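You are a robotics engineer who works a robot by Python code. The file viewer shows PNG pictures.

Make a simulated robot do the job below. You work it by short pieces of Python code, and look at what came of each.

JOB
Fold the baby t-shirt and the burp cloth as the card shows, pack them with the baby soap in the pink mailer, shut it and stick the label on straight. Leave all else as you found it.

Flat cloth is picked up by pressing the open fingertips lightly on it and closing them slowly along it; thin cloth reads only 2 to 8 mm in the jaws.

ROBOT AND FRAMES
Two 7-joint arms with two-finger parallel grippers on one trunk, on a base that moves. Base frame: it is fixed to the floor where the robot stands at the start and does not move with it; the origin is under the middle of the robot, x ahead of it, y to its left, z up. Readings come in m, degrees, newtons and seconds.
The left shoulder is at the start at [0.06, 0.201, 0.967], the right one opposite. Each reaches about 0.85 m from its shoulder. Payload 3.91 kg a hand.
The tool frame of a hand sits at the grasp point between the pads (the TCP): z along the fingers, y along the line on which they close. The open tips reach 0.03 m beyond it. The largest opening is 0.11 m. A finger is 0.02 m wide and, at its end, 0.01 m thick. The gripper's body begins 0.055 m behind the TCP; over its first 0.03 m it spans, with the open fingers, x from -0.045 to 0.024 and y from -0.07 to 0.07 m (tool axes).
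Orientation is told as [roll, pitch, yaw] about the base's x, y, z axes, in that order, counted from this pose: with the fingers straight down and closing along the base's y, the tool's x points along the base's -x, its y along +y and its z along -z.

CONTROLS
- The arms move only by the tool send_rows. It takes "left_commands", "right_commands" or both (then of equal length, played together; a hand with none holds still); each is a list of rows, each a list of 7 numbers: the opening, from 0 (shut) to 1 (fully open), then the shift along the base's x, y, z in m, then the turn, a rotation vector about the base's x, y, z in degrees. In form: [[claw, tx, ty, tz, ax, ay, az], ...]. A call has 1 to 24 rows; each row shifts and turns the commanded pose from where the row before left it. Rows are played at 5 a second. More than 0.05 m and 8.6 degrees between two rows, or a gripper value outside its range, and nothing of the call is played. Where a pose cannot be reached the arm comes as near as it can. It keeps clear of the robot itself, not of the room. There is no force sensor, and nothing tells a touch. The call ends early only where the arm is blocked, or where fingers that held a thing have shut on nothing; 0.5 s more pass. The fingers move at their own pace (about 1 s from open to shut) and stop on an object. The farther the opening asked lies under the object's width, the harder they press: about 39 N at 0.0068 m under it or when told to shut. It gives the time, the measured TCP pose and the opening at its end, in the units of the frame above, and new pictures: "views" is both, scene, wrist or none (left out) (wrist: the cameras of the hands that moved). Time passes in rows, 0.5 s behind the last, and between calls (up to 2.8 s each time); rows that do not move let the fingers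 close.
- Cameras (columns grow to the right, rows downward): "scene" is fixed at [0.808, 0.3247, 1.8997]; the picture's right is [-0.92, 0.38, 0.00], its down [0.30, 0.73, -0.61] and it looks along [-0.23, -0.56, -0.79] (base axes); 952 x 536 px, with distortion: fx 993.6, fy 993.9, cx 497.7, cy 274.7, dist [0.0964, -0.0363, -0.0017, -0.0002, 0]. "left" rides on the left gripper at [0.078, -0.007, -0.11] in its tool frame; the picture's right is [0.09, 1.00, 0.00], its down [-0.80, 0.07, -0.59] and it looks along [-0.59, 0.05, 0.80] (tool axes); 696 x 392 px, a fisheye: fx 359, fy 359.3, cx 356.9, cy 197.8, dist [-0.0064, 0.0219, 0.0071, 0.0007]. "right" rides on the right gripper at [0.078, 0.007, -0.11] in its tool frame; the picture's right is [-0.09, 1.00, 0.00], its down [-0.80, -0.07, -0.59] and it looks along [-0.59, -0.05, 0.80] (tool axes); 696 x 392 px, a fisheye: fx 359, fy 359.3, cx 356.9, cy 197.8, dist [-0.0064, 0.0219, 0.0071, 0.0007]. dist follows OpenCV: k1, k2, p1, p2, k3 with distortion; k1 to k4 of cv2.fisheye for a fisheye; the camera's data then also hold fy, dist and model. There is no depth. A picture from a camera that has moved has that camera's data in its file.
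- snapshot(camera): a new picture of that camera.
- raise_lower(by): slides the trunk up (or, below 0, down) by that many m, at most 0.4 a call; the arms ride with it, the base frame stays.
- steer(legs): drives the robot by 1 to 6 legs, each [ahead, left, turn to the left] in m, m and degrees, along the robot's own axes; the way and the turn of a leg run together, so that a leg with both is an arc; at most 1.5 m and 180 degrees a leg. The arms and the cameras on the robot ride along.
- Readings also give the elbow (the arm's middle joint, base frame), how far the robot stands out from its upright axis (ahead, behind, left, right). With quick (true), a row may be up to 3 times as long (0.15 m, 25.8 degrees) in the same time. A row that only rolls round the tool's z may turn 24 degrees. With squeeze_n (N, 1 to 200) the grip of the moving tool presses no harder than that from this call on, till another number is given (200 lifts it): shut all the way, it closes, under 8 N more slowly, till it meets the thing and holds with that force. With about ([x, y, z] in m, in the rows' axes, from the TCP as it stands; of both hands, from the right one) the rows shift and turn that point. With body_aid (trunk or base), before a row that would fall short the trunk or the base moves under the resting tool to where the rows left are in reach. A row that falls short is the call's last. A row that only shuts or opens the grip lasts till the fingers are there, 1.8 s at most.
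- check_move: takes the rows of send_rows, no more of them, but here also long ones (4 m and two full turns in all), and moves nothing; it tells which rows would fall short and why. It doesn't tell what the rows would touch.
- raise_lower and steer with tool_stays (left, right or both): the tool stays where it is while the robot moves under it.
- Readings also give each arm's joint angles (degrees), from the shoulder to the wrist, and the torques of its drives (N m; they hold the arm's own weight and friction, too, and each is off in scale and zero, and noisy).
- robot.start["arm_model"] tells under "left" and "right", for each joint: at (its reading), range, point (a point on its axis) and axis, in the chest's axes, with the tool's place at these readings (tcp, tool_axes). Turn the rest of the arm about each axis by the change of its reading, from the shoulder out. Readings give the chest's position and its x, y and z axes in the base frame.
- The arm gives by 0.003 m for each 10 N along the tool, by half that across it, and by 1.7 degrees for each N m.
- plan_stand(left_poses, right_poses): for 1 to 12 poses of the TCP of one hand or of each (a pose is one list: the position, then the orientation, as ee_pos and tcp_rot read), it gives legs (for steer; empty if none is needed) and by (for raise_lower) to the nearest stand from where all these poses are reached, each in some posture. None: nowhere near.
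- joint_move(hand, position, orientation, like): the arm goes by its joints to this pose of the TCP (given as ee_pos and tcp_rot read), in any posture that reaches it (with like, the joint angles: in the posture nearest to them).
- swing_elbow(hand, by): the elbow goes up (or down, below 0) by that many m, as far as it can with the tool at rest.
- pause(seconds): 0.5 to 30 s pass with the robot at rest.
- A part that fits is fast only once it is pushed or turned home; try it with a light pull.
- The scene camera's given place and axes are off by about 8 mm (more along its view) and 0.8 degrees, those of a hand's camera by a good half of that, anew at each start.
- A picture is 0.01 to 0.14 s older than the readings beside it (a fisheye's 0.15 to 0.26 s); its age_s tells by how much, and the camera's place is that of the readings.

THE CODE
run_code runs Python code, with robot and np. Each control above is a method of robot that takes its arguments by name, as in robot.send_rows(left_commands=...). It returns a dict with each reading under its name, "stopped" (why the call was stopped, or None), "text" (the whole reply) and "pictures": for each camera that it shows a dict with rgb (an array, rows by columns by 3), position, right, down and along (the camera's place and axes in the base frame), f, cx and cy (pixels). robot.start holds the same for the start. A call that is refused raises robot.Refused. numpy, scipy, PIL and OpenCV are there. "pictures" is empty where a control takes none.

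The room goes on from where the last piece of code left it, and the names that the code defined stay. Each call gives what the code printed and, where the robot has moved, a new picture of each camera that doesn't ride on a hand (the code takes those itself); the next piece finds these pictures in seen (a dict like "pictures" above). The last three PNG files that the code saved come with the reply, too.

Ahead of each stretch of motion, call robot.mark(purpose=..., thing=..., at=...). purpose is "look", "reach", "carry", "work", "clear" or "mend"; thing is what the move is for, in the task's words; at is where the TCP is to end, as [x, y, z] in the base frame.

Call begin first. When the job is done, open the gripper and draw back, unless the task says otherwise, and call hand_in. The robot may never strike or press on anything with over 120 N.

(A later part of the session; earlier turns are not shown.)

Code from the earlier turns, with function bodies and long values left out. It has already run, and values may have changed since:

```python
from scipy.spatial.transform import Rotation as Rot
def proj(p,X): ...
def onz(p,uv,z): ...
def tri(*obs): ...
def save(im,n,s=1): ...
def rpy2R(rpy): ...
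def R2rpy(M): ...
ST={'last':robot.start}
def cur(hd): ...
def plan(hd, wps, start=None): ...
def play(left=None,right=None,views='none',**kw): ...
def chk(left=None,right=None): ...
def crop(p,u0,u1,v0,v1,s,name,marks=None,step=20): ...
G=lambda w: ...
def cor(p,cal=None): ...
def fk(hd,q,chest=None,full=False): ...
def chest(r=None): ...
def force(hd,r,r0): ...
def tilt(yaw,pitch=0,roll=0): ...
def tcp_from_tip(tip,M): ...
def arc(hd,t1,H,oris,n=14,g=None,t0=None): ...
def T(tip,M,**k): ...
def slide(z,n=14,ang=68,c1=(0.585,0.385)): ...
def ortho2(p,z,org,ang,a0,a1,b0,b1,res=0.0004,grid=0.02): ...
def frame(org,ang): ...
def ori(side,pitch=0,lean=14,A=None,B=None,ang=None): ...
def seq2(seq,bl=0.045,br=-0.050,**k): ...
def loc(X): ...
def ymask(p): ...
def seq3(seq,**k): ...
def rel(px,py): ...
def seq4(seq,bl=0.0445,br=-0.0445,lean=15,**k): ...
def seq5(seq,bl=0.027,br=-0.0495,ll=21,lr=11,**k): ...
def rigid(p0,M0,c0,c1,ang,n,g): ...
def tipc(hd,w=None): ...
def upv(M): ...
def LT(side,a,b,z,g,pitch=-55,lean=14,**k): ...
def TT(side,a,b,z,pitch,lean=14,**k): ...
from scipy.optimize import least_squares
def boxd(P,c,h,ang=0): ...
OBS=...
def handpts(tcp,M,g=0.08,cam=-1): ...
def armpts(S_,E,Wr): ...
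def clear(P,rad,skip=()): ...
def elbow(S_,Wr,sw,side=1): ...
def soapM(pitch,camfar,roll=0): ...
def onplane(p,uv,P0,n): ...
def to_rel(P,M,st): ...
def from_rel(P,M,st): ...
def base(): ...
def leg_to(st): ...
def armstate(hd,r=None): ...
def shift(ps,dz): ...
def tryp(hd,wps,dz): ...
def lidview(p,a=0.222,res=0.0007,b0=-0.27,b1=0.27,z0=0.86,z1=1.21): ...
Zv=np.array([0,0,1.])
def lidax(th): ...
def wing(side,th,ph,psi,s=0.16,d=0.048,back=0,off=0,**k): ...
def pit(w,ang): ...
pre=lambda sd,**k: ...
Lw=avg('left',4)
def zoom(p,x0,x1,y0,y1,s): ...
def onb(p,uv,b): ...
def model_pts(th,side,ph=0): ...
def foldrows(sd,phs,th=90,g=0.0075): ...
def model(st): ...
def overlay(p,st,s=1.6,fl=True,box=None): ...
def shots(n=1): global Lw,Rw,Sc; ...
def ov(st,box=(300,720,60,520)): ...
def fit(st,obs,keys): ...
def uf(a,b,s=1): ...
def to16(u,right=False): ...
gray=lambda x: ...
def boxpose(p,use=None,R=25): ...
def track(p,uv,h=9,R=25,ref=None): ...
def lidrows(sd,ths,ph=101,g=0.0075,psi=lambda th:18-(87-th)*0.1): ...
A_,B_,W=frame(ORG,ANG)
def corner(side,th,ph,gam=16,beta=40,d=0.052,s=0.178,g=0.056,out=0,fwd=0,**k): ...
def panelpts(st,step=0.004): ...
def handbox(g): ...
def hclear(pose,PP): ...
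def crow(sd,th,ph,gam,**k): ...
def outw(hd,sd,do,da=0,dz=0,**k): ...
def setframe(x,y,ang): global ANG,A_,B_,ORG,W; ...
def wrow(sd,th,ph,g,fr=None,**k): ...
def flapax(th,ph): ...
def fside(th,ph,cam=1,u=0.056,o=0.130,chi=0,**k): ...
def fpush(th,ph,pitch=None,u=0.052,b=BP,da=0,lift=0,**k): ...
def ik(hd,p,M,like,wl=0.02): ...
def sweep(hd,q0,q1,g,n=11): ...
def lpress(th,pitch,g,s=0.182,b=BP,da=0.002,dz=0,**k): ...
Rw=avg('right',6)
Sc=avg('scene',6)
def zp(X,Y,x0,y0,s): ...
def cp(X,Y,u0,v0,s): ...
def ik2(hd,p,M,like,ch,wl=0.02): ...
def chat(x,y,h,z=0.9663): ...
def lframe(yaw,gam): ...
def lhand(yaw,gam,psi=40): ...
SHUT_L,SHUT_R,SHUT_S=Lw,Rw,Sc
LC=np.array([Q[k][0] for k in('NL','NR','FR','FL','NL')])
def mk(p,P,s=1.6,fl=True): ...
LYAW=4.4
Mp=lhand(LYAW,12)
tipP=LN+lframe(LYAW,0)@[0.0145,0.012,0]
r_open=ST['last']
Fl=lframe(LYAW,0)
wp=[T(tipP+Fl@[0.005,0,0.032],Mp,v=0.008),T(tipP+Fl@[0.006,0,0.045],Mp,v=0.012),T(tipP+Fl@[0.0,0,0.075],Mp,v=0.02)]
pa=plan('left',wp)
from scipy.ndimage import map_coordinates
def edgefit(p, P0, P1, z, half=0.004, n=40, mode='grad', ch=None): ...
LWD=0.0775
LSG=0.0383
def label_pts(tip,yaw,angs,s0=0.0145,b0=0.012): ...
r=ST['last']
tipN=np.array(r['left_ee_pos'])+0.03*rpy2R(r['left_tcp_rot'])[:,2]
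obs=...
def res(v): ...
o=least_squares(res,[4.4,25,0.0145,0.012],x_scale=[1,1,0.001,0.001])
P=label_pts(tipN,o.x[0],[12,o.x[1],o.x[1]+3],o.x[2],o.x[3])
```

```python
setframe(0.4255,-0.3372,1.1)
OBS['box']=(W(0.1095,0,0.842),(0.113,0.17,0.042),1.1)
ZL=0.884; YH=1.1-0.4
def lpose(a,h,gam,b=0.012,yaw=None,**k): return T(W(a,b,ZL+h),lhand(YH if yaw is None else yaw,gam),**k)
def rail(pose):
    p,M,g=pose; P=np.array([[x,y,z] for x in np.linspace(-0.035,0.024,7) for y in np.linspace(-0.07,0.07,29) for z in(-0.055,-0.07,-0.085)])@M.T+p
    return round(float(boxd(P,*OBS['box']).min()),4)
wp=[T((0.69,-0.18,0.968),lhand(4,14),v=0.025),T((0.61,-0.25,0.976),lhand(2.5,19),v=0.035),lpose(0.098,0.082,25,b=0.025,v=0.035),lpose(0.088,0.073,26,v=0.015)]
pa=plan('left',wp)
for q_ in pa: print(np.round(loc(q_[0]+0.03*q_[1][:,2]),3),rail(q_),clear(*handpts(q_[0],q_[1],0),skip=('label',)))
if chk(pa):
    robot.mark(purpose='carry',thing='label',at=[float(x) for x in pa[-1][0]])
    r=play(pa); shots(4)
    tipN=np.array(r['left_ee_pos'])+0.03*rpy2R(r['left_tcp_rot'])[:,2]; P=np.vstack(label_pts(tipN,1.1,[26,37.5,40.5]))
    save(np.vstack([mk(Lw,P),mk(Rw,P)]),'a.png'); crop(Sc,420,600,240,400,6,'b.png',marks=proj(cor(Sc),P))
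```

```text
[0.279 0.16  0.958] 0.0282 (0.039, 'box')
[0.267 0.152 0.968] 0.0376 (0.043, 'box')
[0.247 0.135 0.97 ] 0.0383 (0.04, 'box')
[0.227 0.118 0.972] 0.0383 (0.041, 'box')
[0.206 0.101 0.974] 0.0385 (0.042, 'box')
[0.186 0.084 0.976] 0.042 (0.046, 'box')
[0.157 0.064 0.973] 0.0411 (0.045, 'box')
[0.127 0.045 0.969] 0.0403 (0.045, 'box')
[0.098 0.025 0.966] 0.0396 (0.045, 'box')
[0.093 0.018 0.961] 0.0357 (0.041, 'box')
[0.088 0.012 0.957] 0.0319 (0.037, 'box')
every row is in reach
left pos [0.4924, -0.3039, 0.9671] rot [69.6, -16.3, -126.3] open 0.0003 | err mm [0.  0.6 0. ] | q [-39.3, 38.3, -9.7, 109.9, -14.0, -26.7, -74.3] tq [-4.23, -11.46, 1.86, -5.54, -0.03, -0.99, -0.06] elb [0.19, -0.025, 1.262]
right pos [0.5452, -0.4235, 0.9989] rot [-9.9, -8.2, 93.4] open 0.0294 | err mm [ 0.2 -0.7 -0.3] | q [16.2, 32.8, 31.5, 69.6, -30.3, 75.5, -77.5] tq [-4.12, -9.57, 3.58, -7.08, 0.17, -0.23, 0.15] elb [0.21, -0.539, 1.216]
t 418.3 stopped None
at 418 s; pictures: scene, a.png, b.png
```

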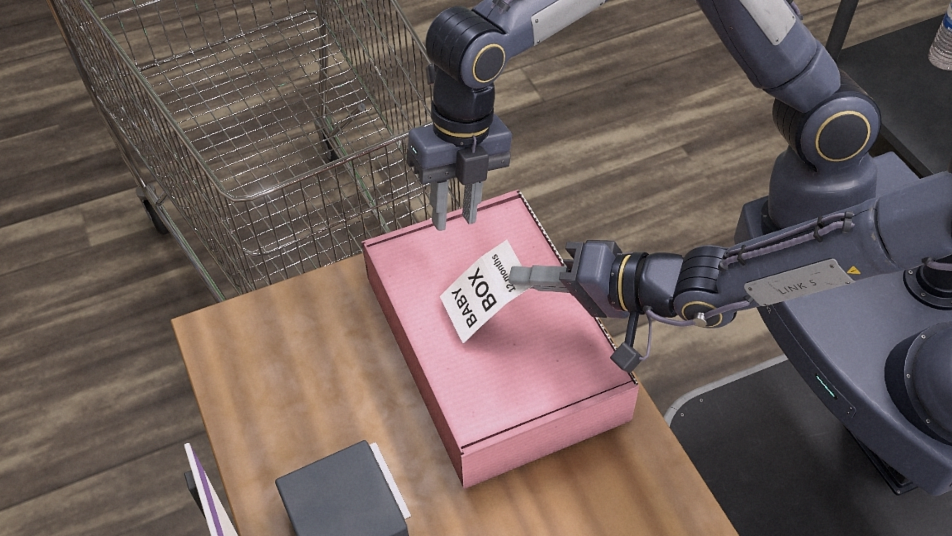

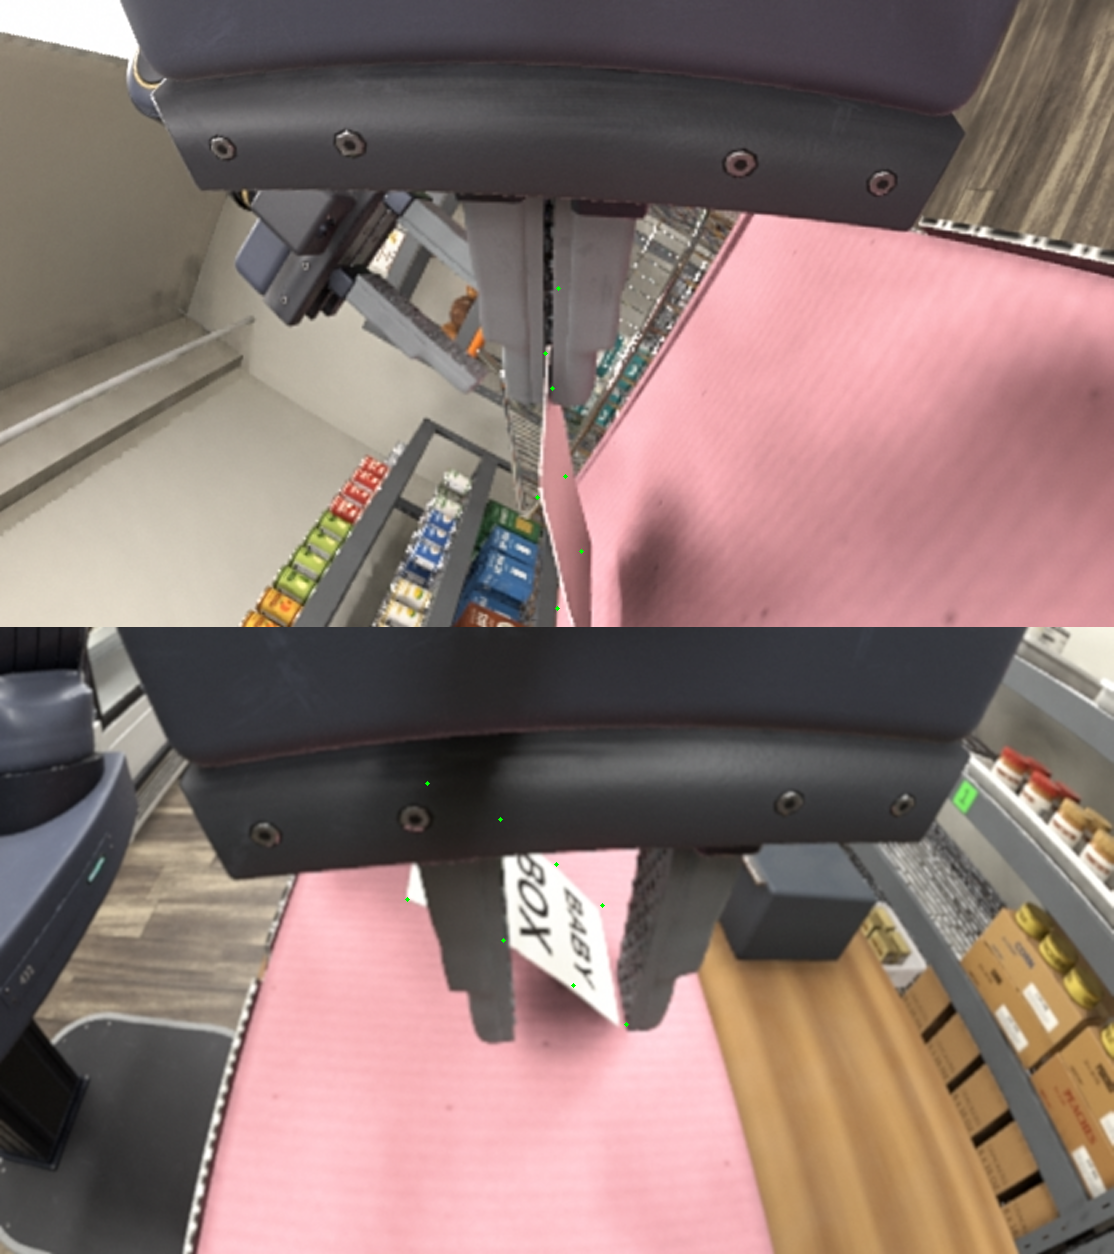

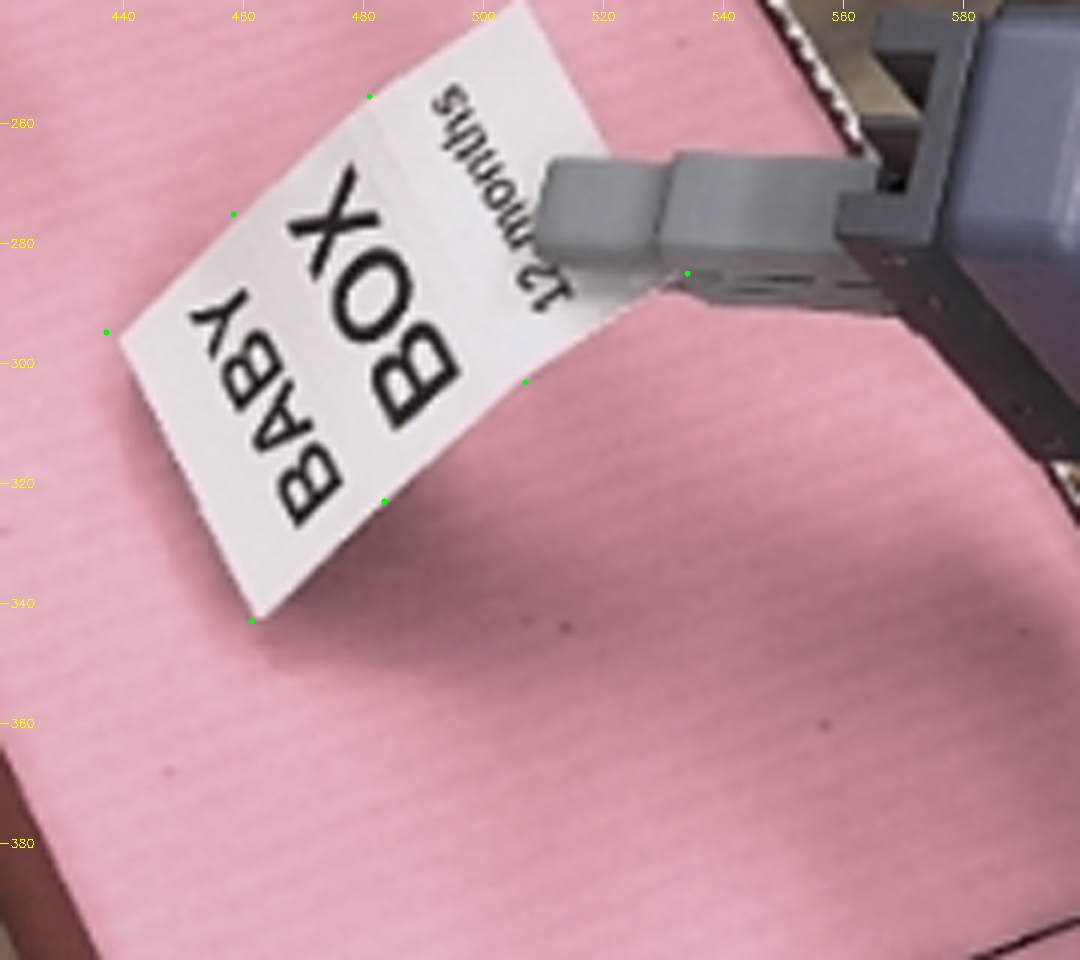

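```python
save(np.hstack([zoom(Rw,240,410,130,270,5)]),'a.png'); save(zoom(Lw,320,400,200,392,5),'b.png')
for z in (0.895,0.898,0.901):
    a=onz(cor(Sc),cp(118,341,420,240,6),z); b=onz(cor(Sc),cp(259,624,420,240,6),z); print(np.round(loc(a),4),np.round(loc(b),4),np.linalg.norm(a-b))
    d=b-a; m,an,e=edgefit(Sc,(a+d*0.08)[:2],(b-d*0.08)[:2],z,half=0.003,ch=(0,1,0)); print(' far edge scene',round(an-90,2),round(e,4))
a=onz(cor(Sc),cp(526,-2,420,240,6),0.9635); b=a+B_*0.03
print(np.round(loc(a),4),edgefit(Sc,(a+B_*0.003)[:2],b[:2],0.9635,half=0.003,ch=(0,1,0))[1]-90)
```

```text
[ 0.1669 -0.0377  0.895 ] [0.167  0.0385 0.895 ] 0.07621269905688942
 far edge scene 0.46 0.0001
[ 0.1676 -0.0356  0.898 ] [0.1677 0.0403 0.898 ] 0.07598403356435939
 far edge scene 0.46 0.0001
[ 0.1682 -0.0336  0.901 ] [0.1684 0.0422 0.901 ] 0.07575536807182902
 far edge scene 0.46 0.0001
[ 0.0756 -0.0364  0.9635] 0.5989261307736484
at 418 s; pictures: a.png, b.png
```

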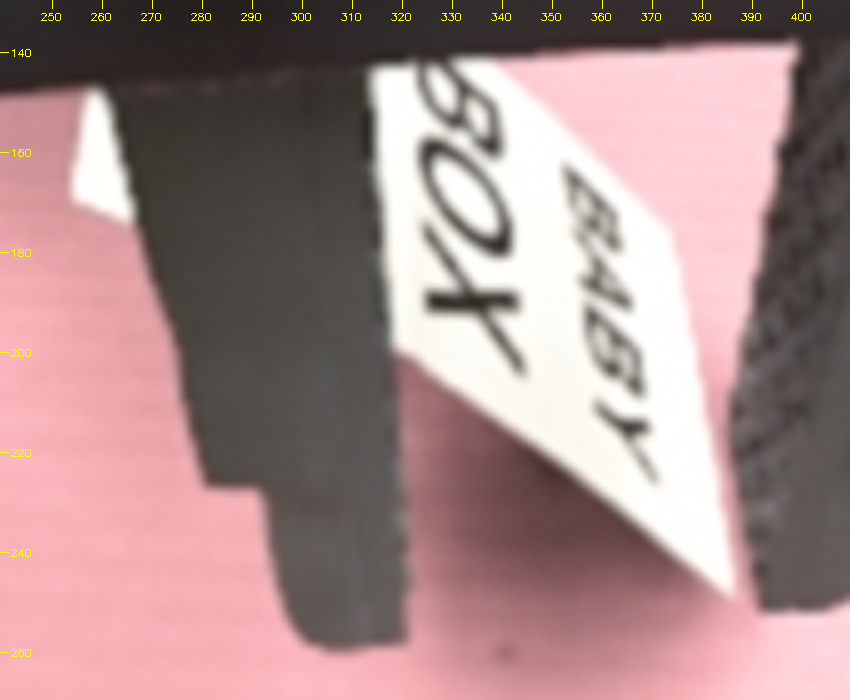

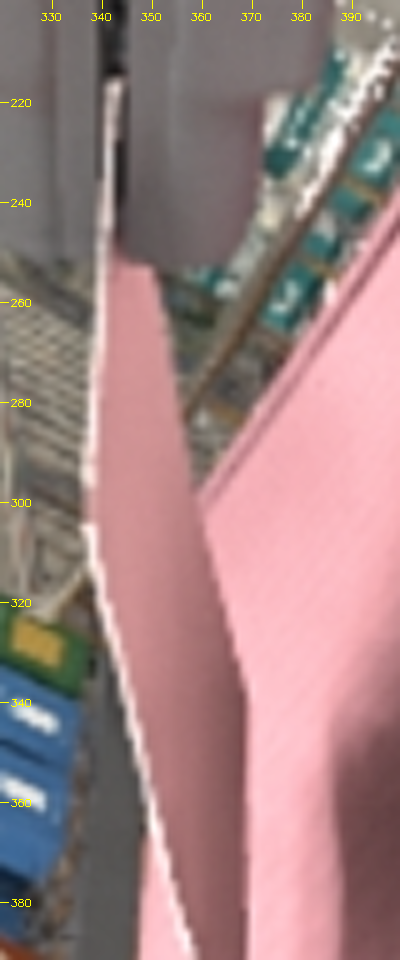

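```python
a=tri((cor(Rw),zp(736,600,240,130,5)),(cor(Sc),cp(118,341,420,240,6))); b=tri((cor(Rw),zp(668,228,240,130,5)),(cor(Sc),cp(259,624,420,240,6)))
print(np.round(loc(a[0]),4),a[1],np.round(loc(b[0]),4),b[1],'tip',np.round(loc(tipN),4))
YH=1.3
far=loc((a[0]+b[0])/2); tp=loc(tipN); s1=LSG-0.0150
H1=np.array([tp[0]+s1*np.cos(np.radians(26)),tp[2]-s1*np.sin(np.radians(26))]); RR=np.hypot(far[0]-H1[0],far[2]-H1[1]); AL=np.degrees(np.arctan2(H1[1]-far[2],far[0]-H1[0])); print(RR,AL)
AF=0.168
def lay(al,gam,rr=None,**k):
    rr=RR if rr is None else rr
    return lpose(AF-rr*np.cos(np.radians(al))-s1*np.cos(np.radians(gam)),rr*np.sin(np.radians(al))+s1*np.sin(np.radians(gam))+0.0004,gam,b=0.0115,**k)
wp=[dict(lay(AL,26),v=0.008),lay(34,29,v=0.008),lay(27,32,v=0.008),lay(20,35.5,v=0.008),lay(13,39,RR-0.0002,v=0.008),lay(7,42,RR-0.0006,v=0.008)]
pa=plan('left',wp)
for q_ in pa: print(np.round(loc(q_[0]+0.03*q_[1][:,2]),4),rail(q_),clear(*handpts(q_[0],q_[1],0),skip=('label',)))
chk(pa)
q=np.array(ST['last']['left_joint angles'])
for q_ in pa: q,e=ik('left',q_[0],q_[1],q); print(np.round(q))
```

```text
[ 0.1667 -0.0375  0.8952] [0.0002, 0.0002] [0.1671 0.0394 0.8963] [0.0002, 0.0002] tip [0.0881 0.0126 0.9571]
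0.07720415330020124 41.44592838552307
[0.0886 0.0117 0.9514] 0.0262 (0.031, 'box')
[0.0892 0.0115 0.9457] 0.0206 (0.026, 'box')
[0.0836 0.0115 0.9389] 0.0177 (0.023, 'box')
[0.0795 0.0115 0.9318] 0.0148 (0.021, 'box')
[0.0765 0.0115 0.9243] 0.0123 (0.02, 'box')
[0.0749 0.0115 0.9164] 0.0103 (0.018, 'box')
[0.0747 0.0115 0.9093] 0.0088 (0.016, 'box')
every row is in reach
[-39.  39. -10. 110. -13. -27. -74.]
[-40.  40. -10. 110. -13. -28. -75.]
[-39.  40.  -9. 110. -13. -26. -73.]
[-38.  40.  -8. 110. -14. -23. -71.]
[-36.  40.  -5. 109. -15. -20. -69.]
[-33.  40.  -3. 108. -16. -16. -68.]
[-31.  40.   0. 107. -17. -13. -66.]
at 418 s; pictures: scene
```

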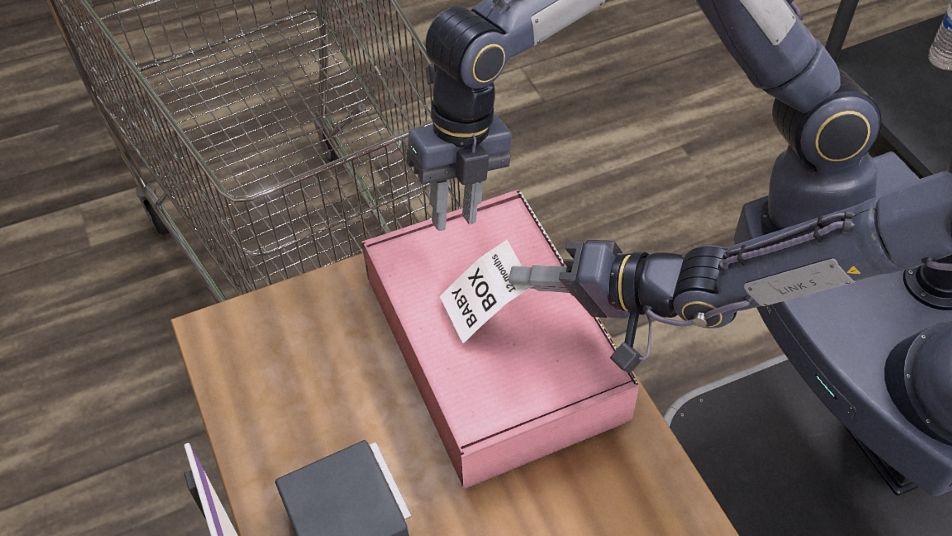

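```python
robot.mark(purpose='carry',thing='label',at=[float(x) for x in pa[-1][0]])
r=play(pa); shots(4)
tipN=np.array(r['left_ee_pos'])+0.03*rpy2R(r['left_tcp_rot'])[:,2]; P=np.vstack(label_pts(tipN,1.1,[42,14,0],0.015))
save(np.vstack([mk(Lw,P),mk(Rw,P)]),'a.png'); crop(Sc,420,600,240,400,6,'b.png',marks=proj(cor(Sc),P))
```

```text
left pos [0.4825, -0.305, 0.9251] rot [55.3, -25.7, -120.6] open 0.0003 | err mm [0.1 0.4 0.4] | q [-30.5, 39.9, 0.2, 107.3, -18.1, -13.4, -65.0] tq [-3.95, -12.89, 2.9, -5.37, -0.2, -0.79, -0.02] elb [0.214, -0.005, 1.248]
right pos [0.5451, -0.4236, 0.9989] rot [-9.9, -8.2, 93.4] open 0.0294 | err mm [ 0.1 -0.8 -0.3] | q [16.2, 32.7, 31.5, 69.6, -30.3, 75.5, -77.5] tq [-4.23, -9.46, 3.62, -7.24, 0.16, -0.17, 0.15] elb [0.209, -0.539, 1.216]
t 420.2 stopped None
at 420 s; pictures: scene, a.png, b.png
```

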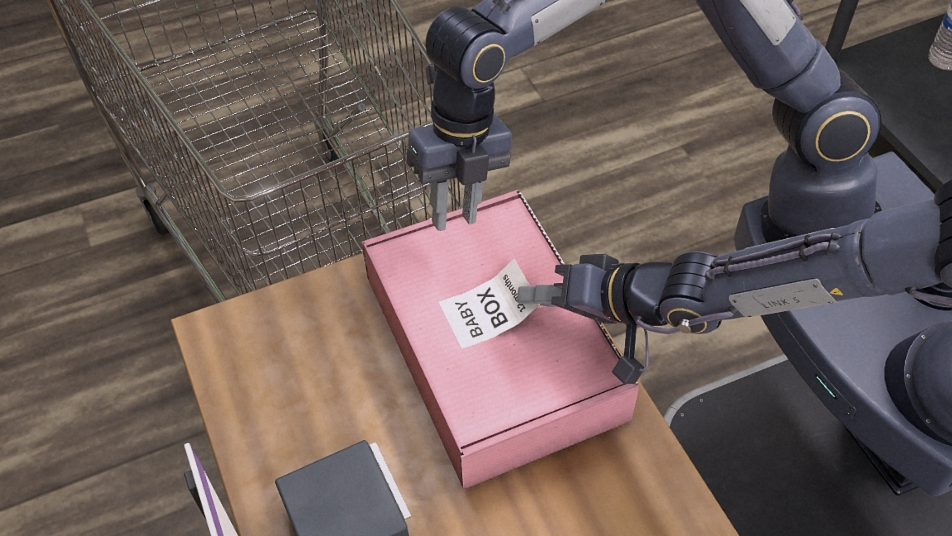

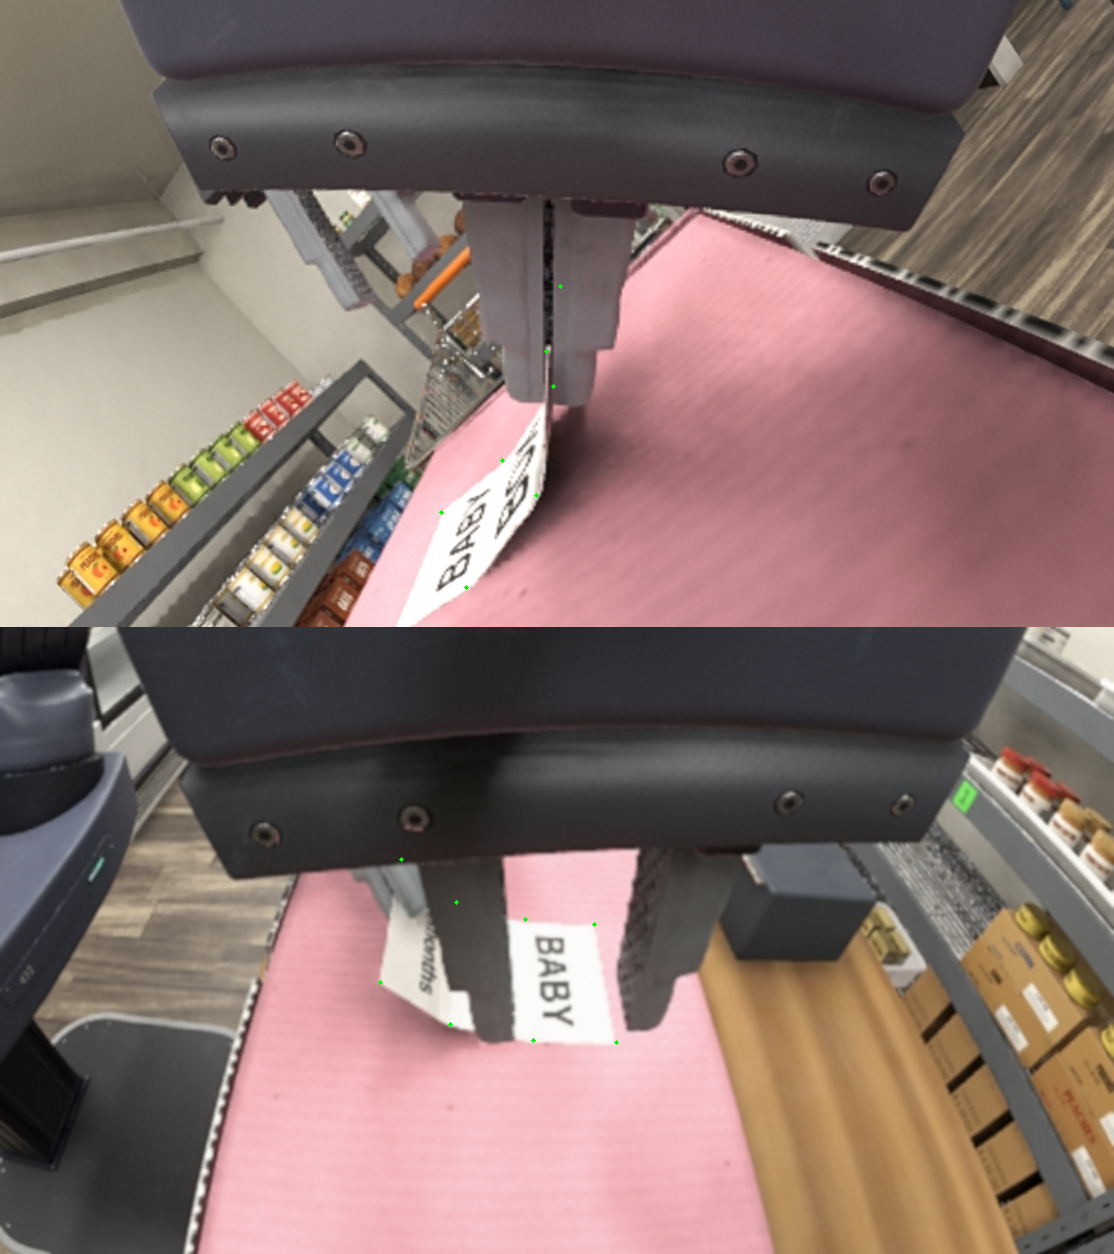

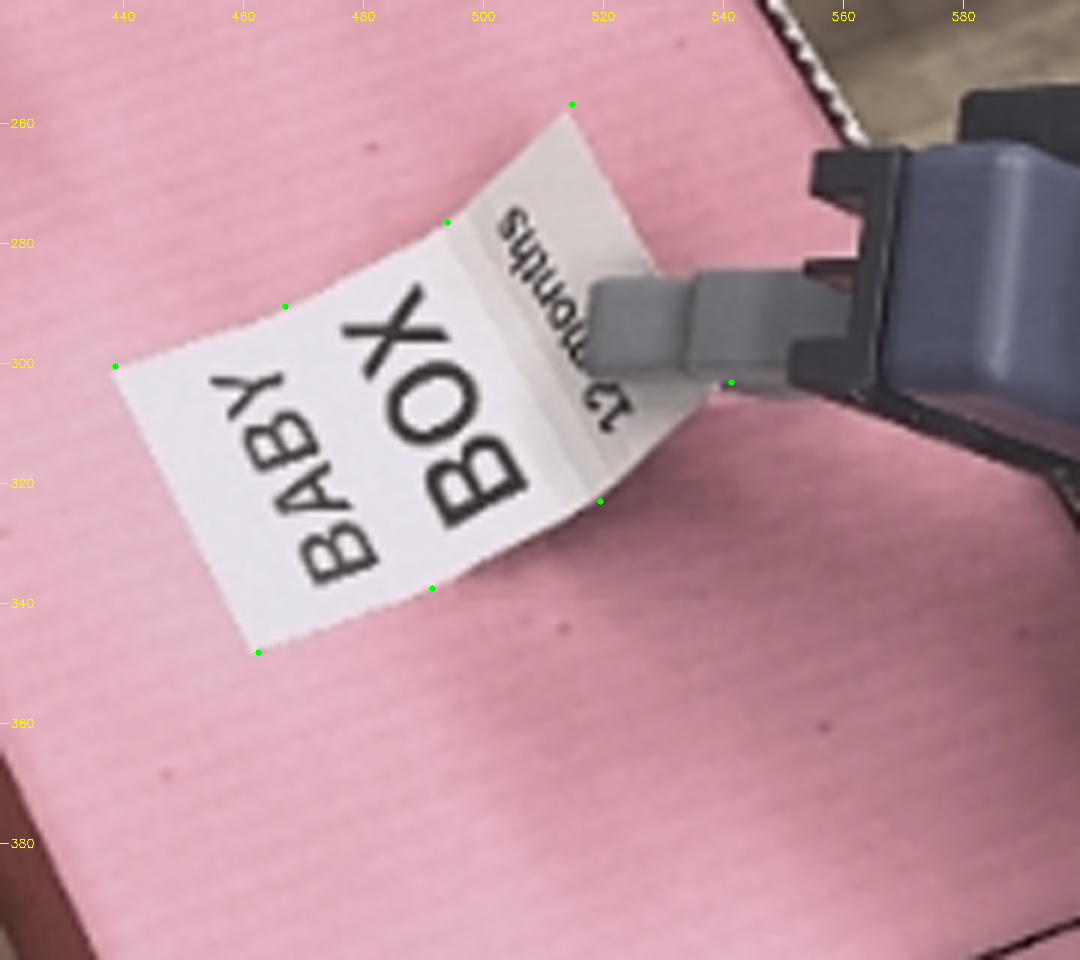

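```python
a=onz(cor(Sc),cp(113,368,420,240,6),0.8845); b=onz(cor(Sc),cp(253,655,420,240,6),0.8845); d=b-a
print(np.round(loc(a),4),np.round(loc(b),4),edgefit(Sc,(a+d*0.08)[:2],(b-d*0.08)[:2],0.8845,half=0.003,ch=(0,1,0))[1]-90)
Mv=ori(-1,0,0)
wp=[T(W(0.146,-0.03,0.925),ori(-1,-2,2),g=0.0,v=0.03),T(W(0.150,-0.004,0.896),Mv,v=0.02),T(W(0.150,-0.002,0.887),Mv,v=0.008),T(W(0.150,-0.002,0.8825),Mv,v=0.003)]
pr=plan('right',wp)
pl=cur('left'); PL,radL=handpts(pl[0],pl[1],0)
for q_ in pr:
    PR,radR=handpts(q_[0],q_[1],0.0); print(np.round(loc(q_[0]+0.03*q_[1][:,2]),4),round(float((np.linalg.norm(PR[:,None]-PL[None],axis=2)-radR[:,None]-radL[None]).min()),3))
r_free=ST['last']
if chk(None,pr):
    robot.mark(purpose='work',thing='label',at=[float(x) for x in pr[-1][0]])
    r=play(None,pr); shots(3); print(force('right',r,r_free))
    save(np.vstack([mk(Lw,P),mk(Rw,P)]),'a.png'); crop(Sc,420,600,240,400,6,'b.png',marks=proj(cor(Sc),P))
```

```text
[ 0.168  -0.0389  0.8845] [0.1686 0.0384 0.8845] 1.1759995368794591
[ 0.1306 -0.0656  0.9549] 0.086
[ 0.1383 -0.0478  0.9399] 0.073
[ 0.146 -0.03   0.925] 0.066
[ 0.148  -0.017   0.9105] 0.054
[ 0.15  -0.004  0.896] 0.045
[ 0.15   -0.003   0.8915] 0.045
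[ 0.15  -0.002  0.887] 0.042
[ 0.15   -0.002   0.8848] 0.041
[ 0.15   -0.002   0.8825] 0.039
every row is in reach
left pos [0.4825, -0.3047, 0.9255] rot [55.3, -25.6, -120.6] open 0.0003 | err mm [0.1 0.7 0.8] | q [-30.7, 39.9, -0.1, 107.3, -17.9, -13.4, -65.1] tq [-4.62, -12.08, 2.58, -5.28, -0.04, -0.84, -0.07] elb [0.214, -0.006, 1.249]
right pos [0.5755, -0.3367, 0.9155] rot [-0.2, -0.1, 91.1] open 0.0 | err mm [-0.  -0.4  3. ] | q [0.9, 50.6, 24.4, 59.2, -38.4, 81.4, -65.4] tq [-4.4, -8.95, 2.27, -4.88, 0.05, -0.28, 0.16] elb [0.294, -0.47, 1.167]
t 422.1 stopped None
[0.3 0.1 2.6]
at 422 s; pictures: scene, a.png, b.png
```

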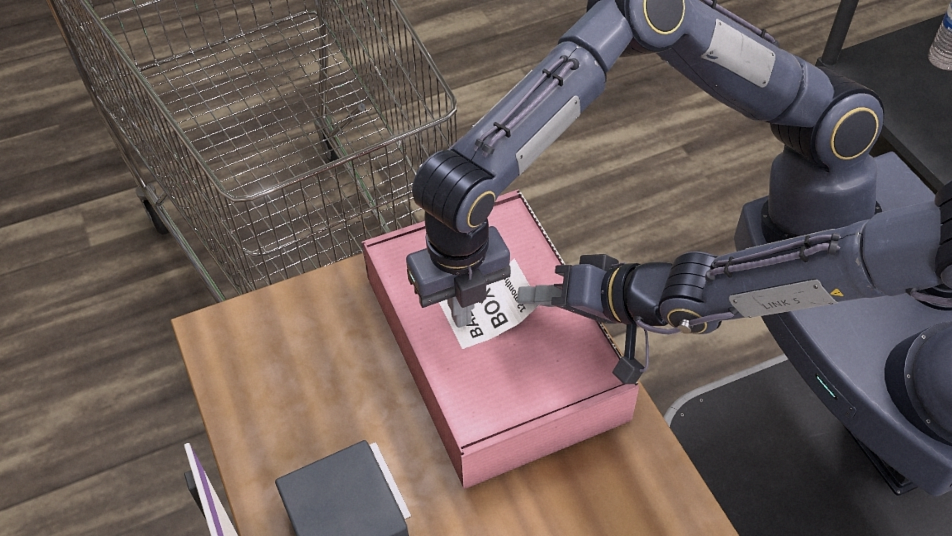

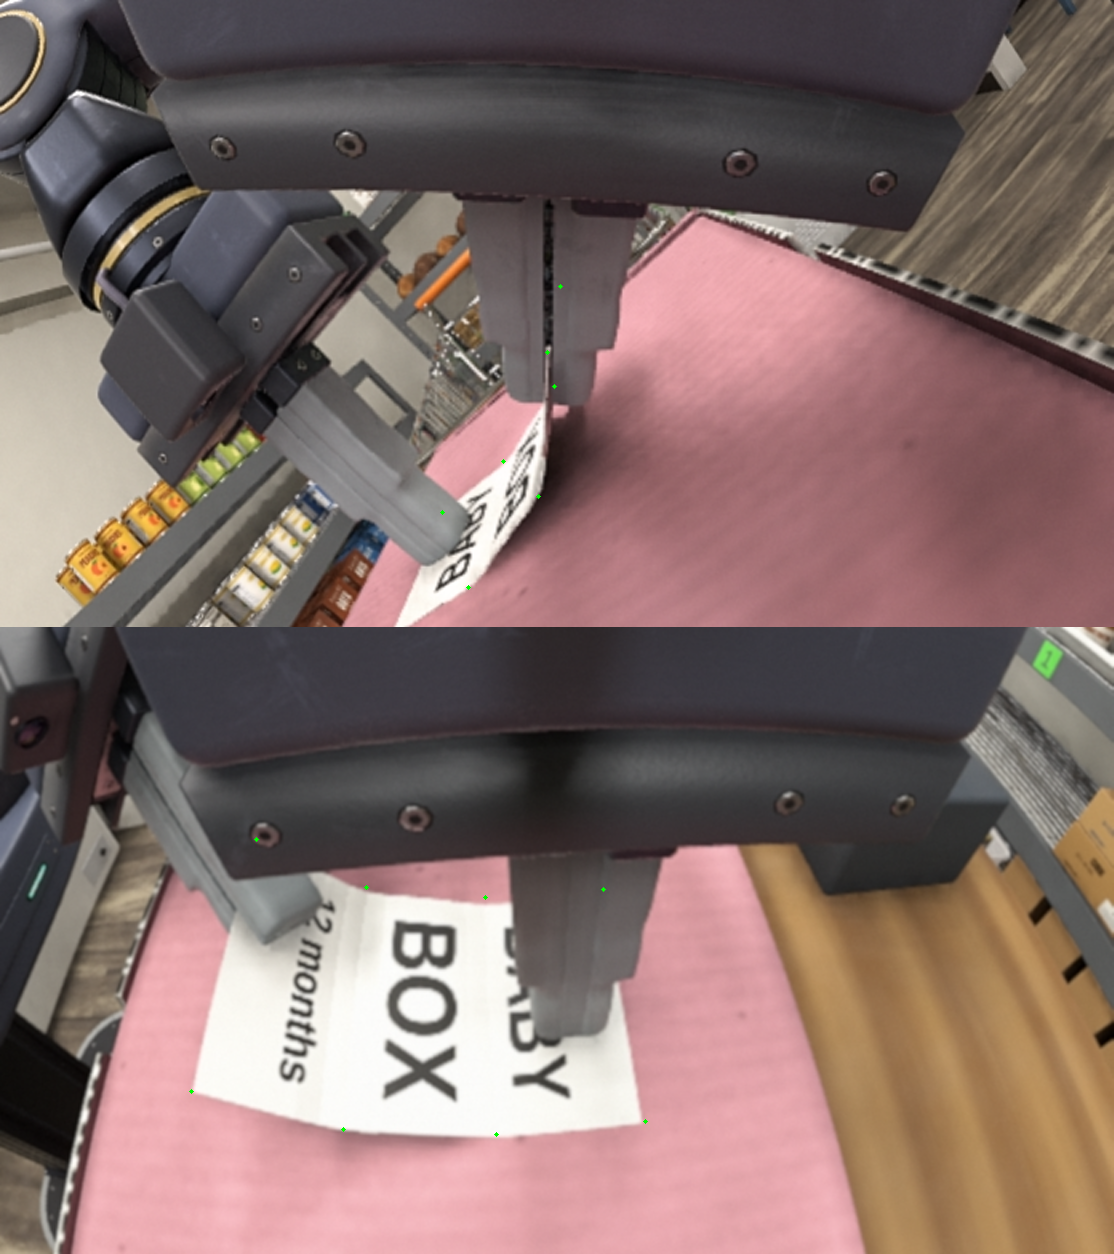

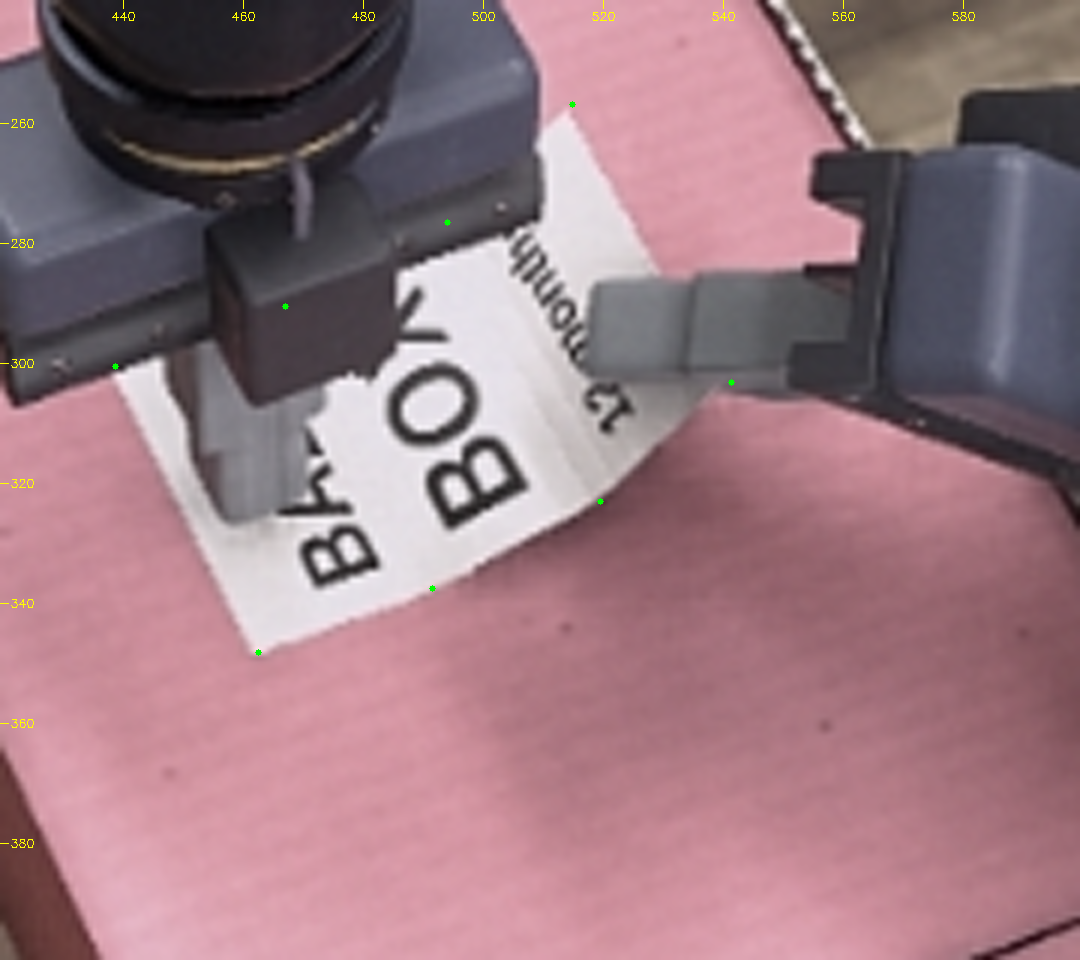

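```python
pl,Ml,_=cur('left')
wp=[dict(g=G(0.013)),dict(p=pl-Ml[:,2]*0.015,v=0.008),dict(p=pl-Ml[:,2]*0.036,v=0.012),dict(p=pl-Ml[:,2]*0.05+B_*0.03+Zv*0.02,g=G(0.03),v=0.025)]
pa=plan('left',wp)
for q_ in pa: print(np.round(loc(q_[0]+0.03*q_[1][:,2]),4),rail(q_),clear(*handpts(q_[0],q_[1],q_[2]*0.11),skip=('label',)))
if chk(pa):
    robot.mark(purpose='clear',thing='label',at=[float(x) for x in pa[-1][0]])
    r=play(pa); shots(3)
    save(np.vstack([mk(Lw,P),mk(Rw,P)]),'a.png'); crop(Sc,420,600,240,400,6,'b.png')
```

```text
[0.0747 0.0115 0.9093] 0.0088 (0.011, 'box')
[0.0704 0.0163 0.9132] 0.0145 (0.015, 'box')
[0.0661 0.0211 0.917 ] 0.0203 (0.019, 'box')
[0.0601 0.0278 0.9224] 0.0283 (0.024, 'box')
[0.0541 0.0346 0.9278] 0.0364 (0.03, 'box')
[0.0501 0.0541 0.9414] 0.0492 (0.04, 'box')
[0.0461 0.0735 0.955 ] 0.0625 (0.051, 'box')
every row is in reach
left pos [0.4524, -0.2441, 0.9704] rot [55.2, -25.6, -120.5] open 0.0302 | err mm [-0.2 -0.2  0.1] | q [-19.6, 25.9, 9.3, 115.9, -25.1, -7.3, -62.4] tq [-3.73, -9.49, 2.62, -5.01, -0.02, -0.95, -0.1] elb [0.165, 0.066, 1.269]
right pos [0.5755, -0.3366, 0.9153] rot [-0.2, 0.0, 91.1] open 0.0 | err mm [-0.  -0.3  2.8] | q [0.9, 50.7, 24.4, 59.1, -38.4, 81.4, -65.5] tq [-4.65, -8.93, 2.55, -5.37, 0.1, -0.36, 0.16] elb [0.294, -0.47, 1.167]
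t 425.2 stopped None
at 425 s; pictures: scene, a.png, b.png
```

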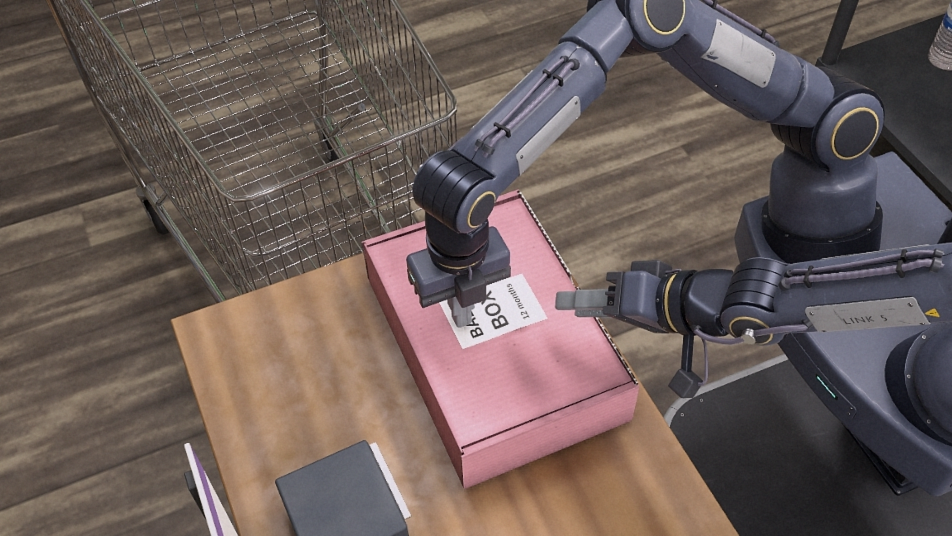

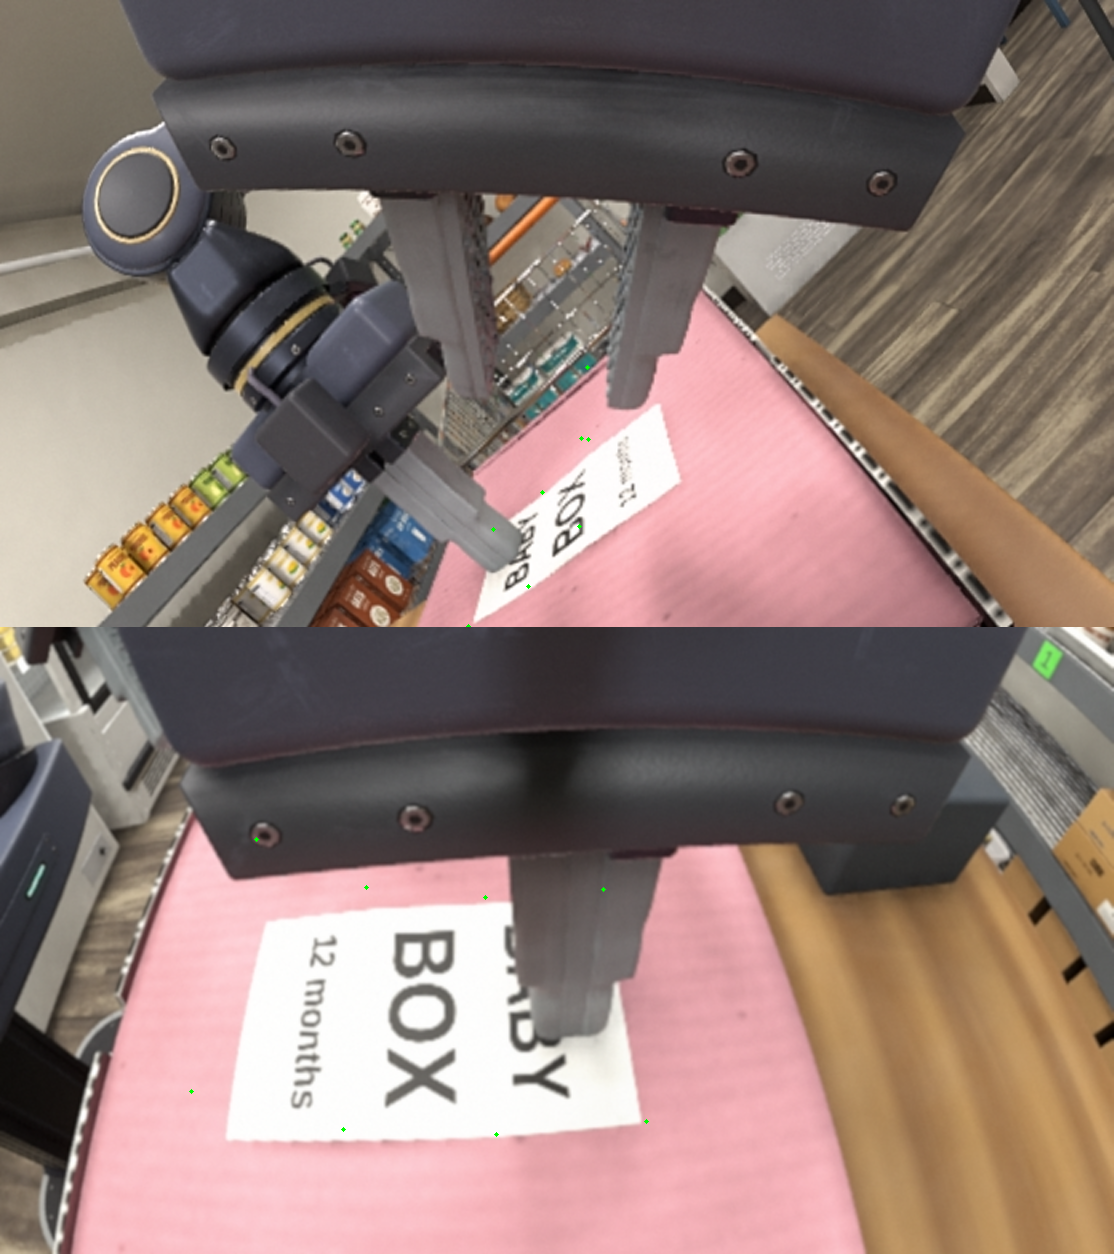

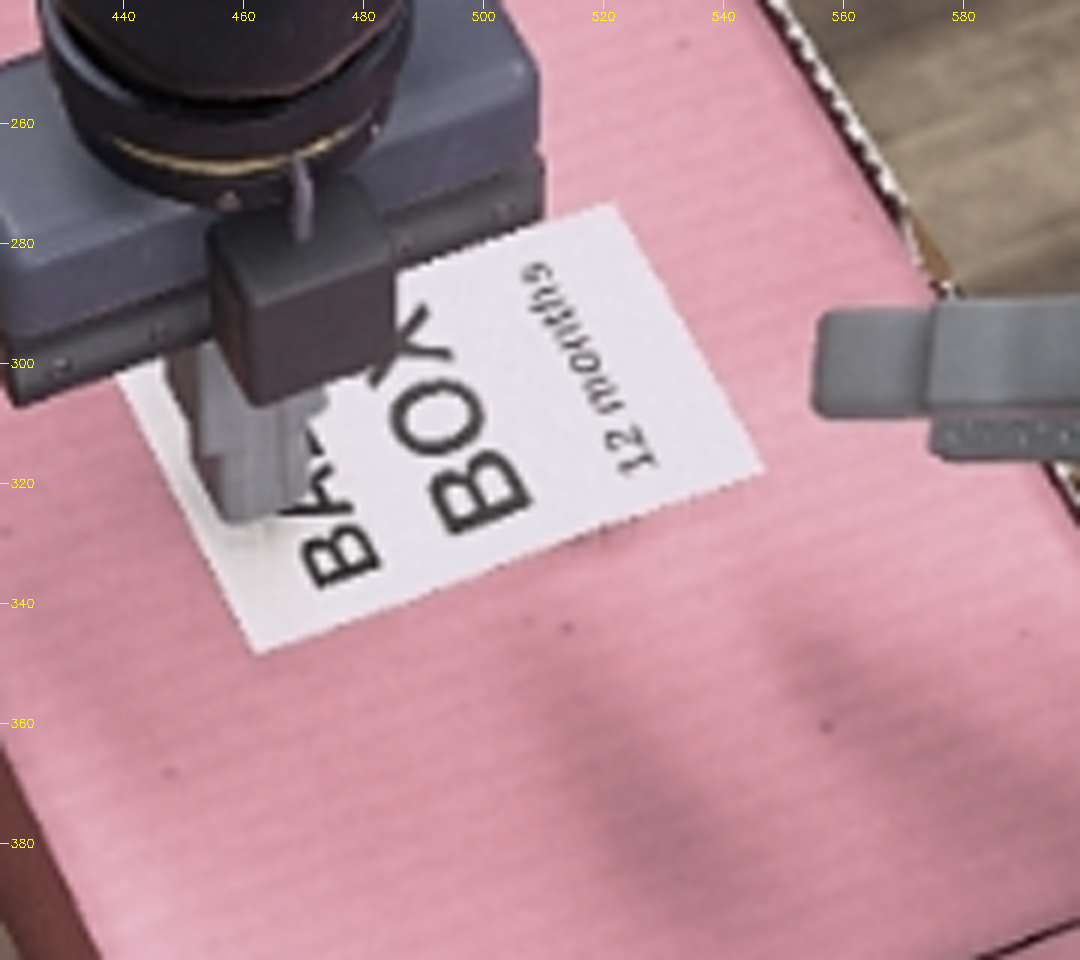

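```python
qa=np.array(ST['last']['left_joint angles']); qb=np.array([-2,12,9,120,-25,-14,-62.])
pa=[]
for t in np.linspace(0,1,8)[1:]:
    p_,M_=fk('left',qa+(qb-qa)*t,chest()); p0,M0=fk('left',qa,chest())
    pa.append((cur('left')[0]+p_-p0,M_@M0.T@cur('left')[1],float(np.interp(t,[0,1],[cur('left')[2],1.0]))))
print(np.round(pa[-1][0],3),np.round(R2rpy(pa[-1][1]),1))
def dab(a,b,z,hold=2): return [T(W(a,b,z+0.011),Mv,v=0.02),T(W(a,b,z+0.004),Mv,v=0.007),T(W(a,b,z),Mv,v=0.004),dict(n=hold),T(W(a,b,z+0.011),Mv,v=0.012)]
wp=[T(W(0.150,-0.002,0.894),Mv,v=0.012)]+dab(0.111,0,0.8820)+dab(0.072,0,0.8812)[:-1]
pr=plan('right',wp); print(len(pr))
for i,q_ in enumerate(pr):
    pl=pa[min(i,len(pa)-1)]; PL,radL=handpts(pl[0],pl[1],pl[2]*0.11); PR,radR=handpts(q_[0],q_[1],0.0)
    print(np.round(loc(q_[0]+0.03*q_[1][:,2]),4),round(float((np.linalg.norm(PR[:,None]-PL[None],axis=2)-radR[:,None]-radL[None]).min()),3),clear(PL,radL))
ok=chk(pa,pr)
```

```text
[ 0.498 -0.082  1.025] [  66.3  -27.2 -105.1]
14
[ 0.15  -0.002  0.894] 0.07 (0.055, 'box')
[ 0.1305 -0.001   0.8935] 0.08 (0.059, 'box')
[0.111 0.    0.893] 0.096 (0.063, 'box')
[0.111 0.    0.886] 0.118 (0.066, 'box')
[0.111 0.    0.882] 0.135 (0.071, 'box')
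[0.111 0.    0.882] 0.153 (0.081, 'box')
[0.111 0.    0.882] 0.173 (0.094, 'box')
[0.111 0.    0.893] 0.174 (0.094, 'box')
[ 0.0915 -0.      0.8926] 0.17 (0.094, 'box')
[ 0.072  -0.      0.8922] 0.169 (0.094, 'box')
[ 0.072  -0.      0.8852] 0.168 (0.094, 'box')
[ 0.072  -0.      0.8812] 0.168 (0.094, 'box')
[ 0.072  -0.      0.8812] 0.168 (0.094, 'box')
[ 0.072  -0.      0.8812] 0.168 (0.094, 'box')
every row is in reach
at 425 s; pictures: scene
```

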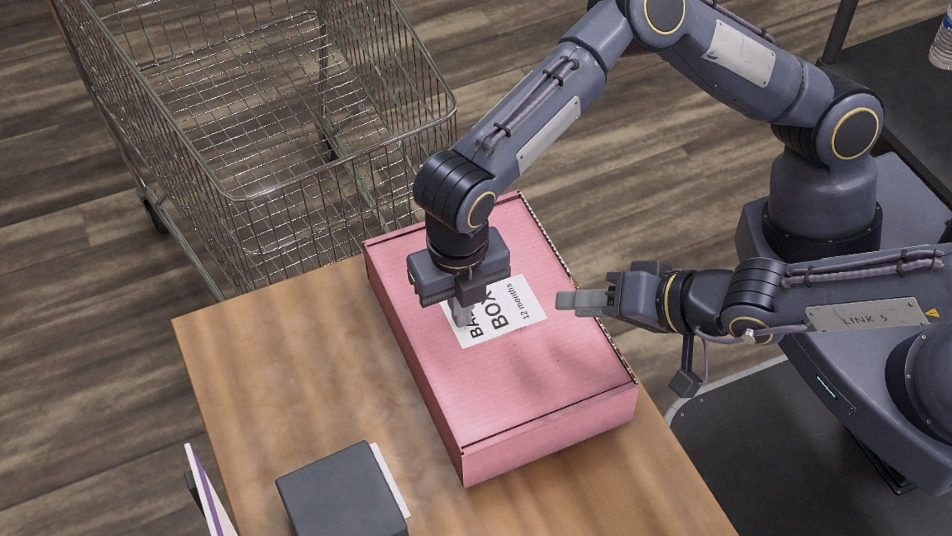

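```python
robot.mark(purpose='work',thing='label',at=[float(x) for x in pr[-1][0]])
r=play(pa,pr); shots(3); print(force('right',r,r_free))
save(np.vstack([mk(Lw,P[:1]),mk(Rw,P[:1])]),'a.png'); crop(Sc,430,660,230,500,4,'b.png')
```

```text
left pos [0.4975, -0.082, 1.0248] rot [66.4, -27.4, -105.2] open 0.1099 | err mm [-0.2 -0.1 -0.2] | q [-5.1, 12.1, 5.3, 120.1, -27.6, -14.8, -59.0] tq [-2.66, -7.58, 2.82, -5.88, -0.1, -1.0, -0.05] elb [0.096, 0.115, 1.2799]
right pos [0.4973, -0.3361, 0.9136] rot [-0.2, 0.0, 91.1] open 0.0 | err mm [-0.2 -0.3  2.4] | q [3.5, 38.4, 25.0, 82.0, -36.3, 72.6, -58.6] tq [-4.04, -7.31, 2.78, -5.4, 0.19, 0.08, 0.15] elb [0.243, -0.496, 1.211]
t 428.0 stopped None
[ 1.4 -0.   4.7]
at 428 s; pictures: scene, a.png, b.png
```

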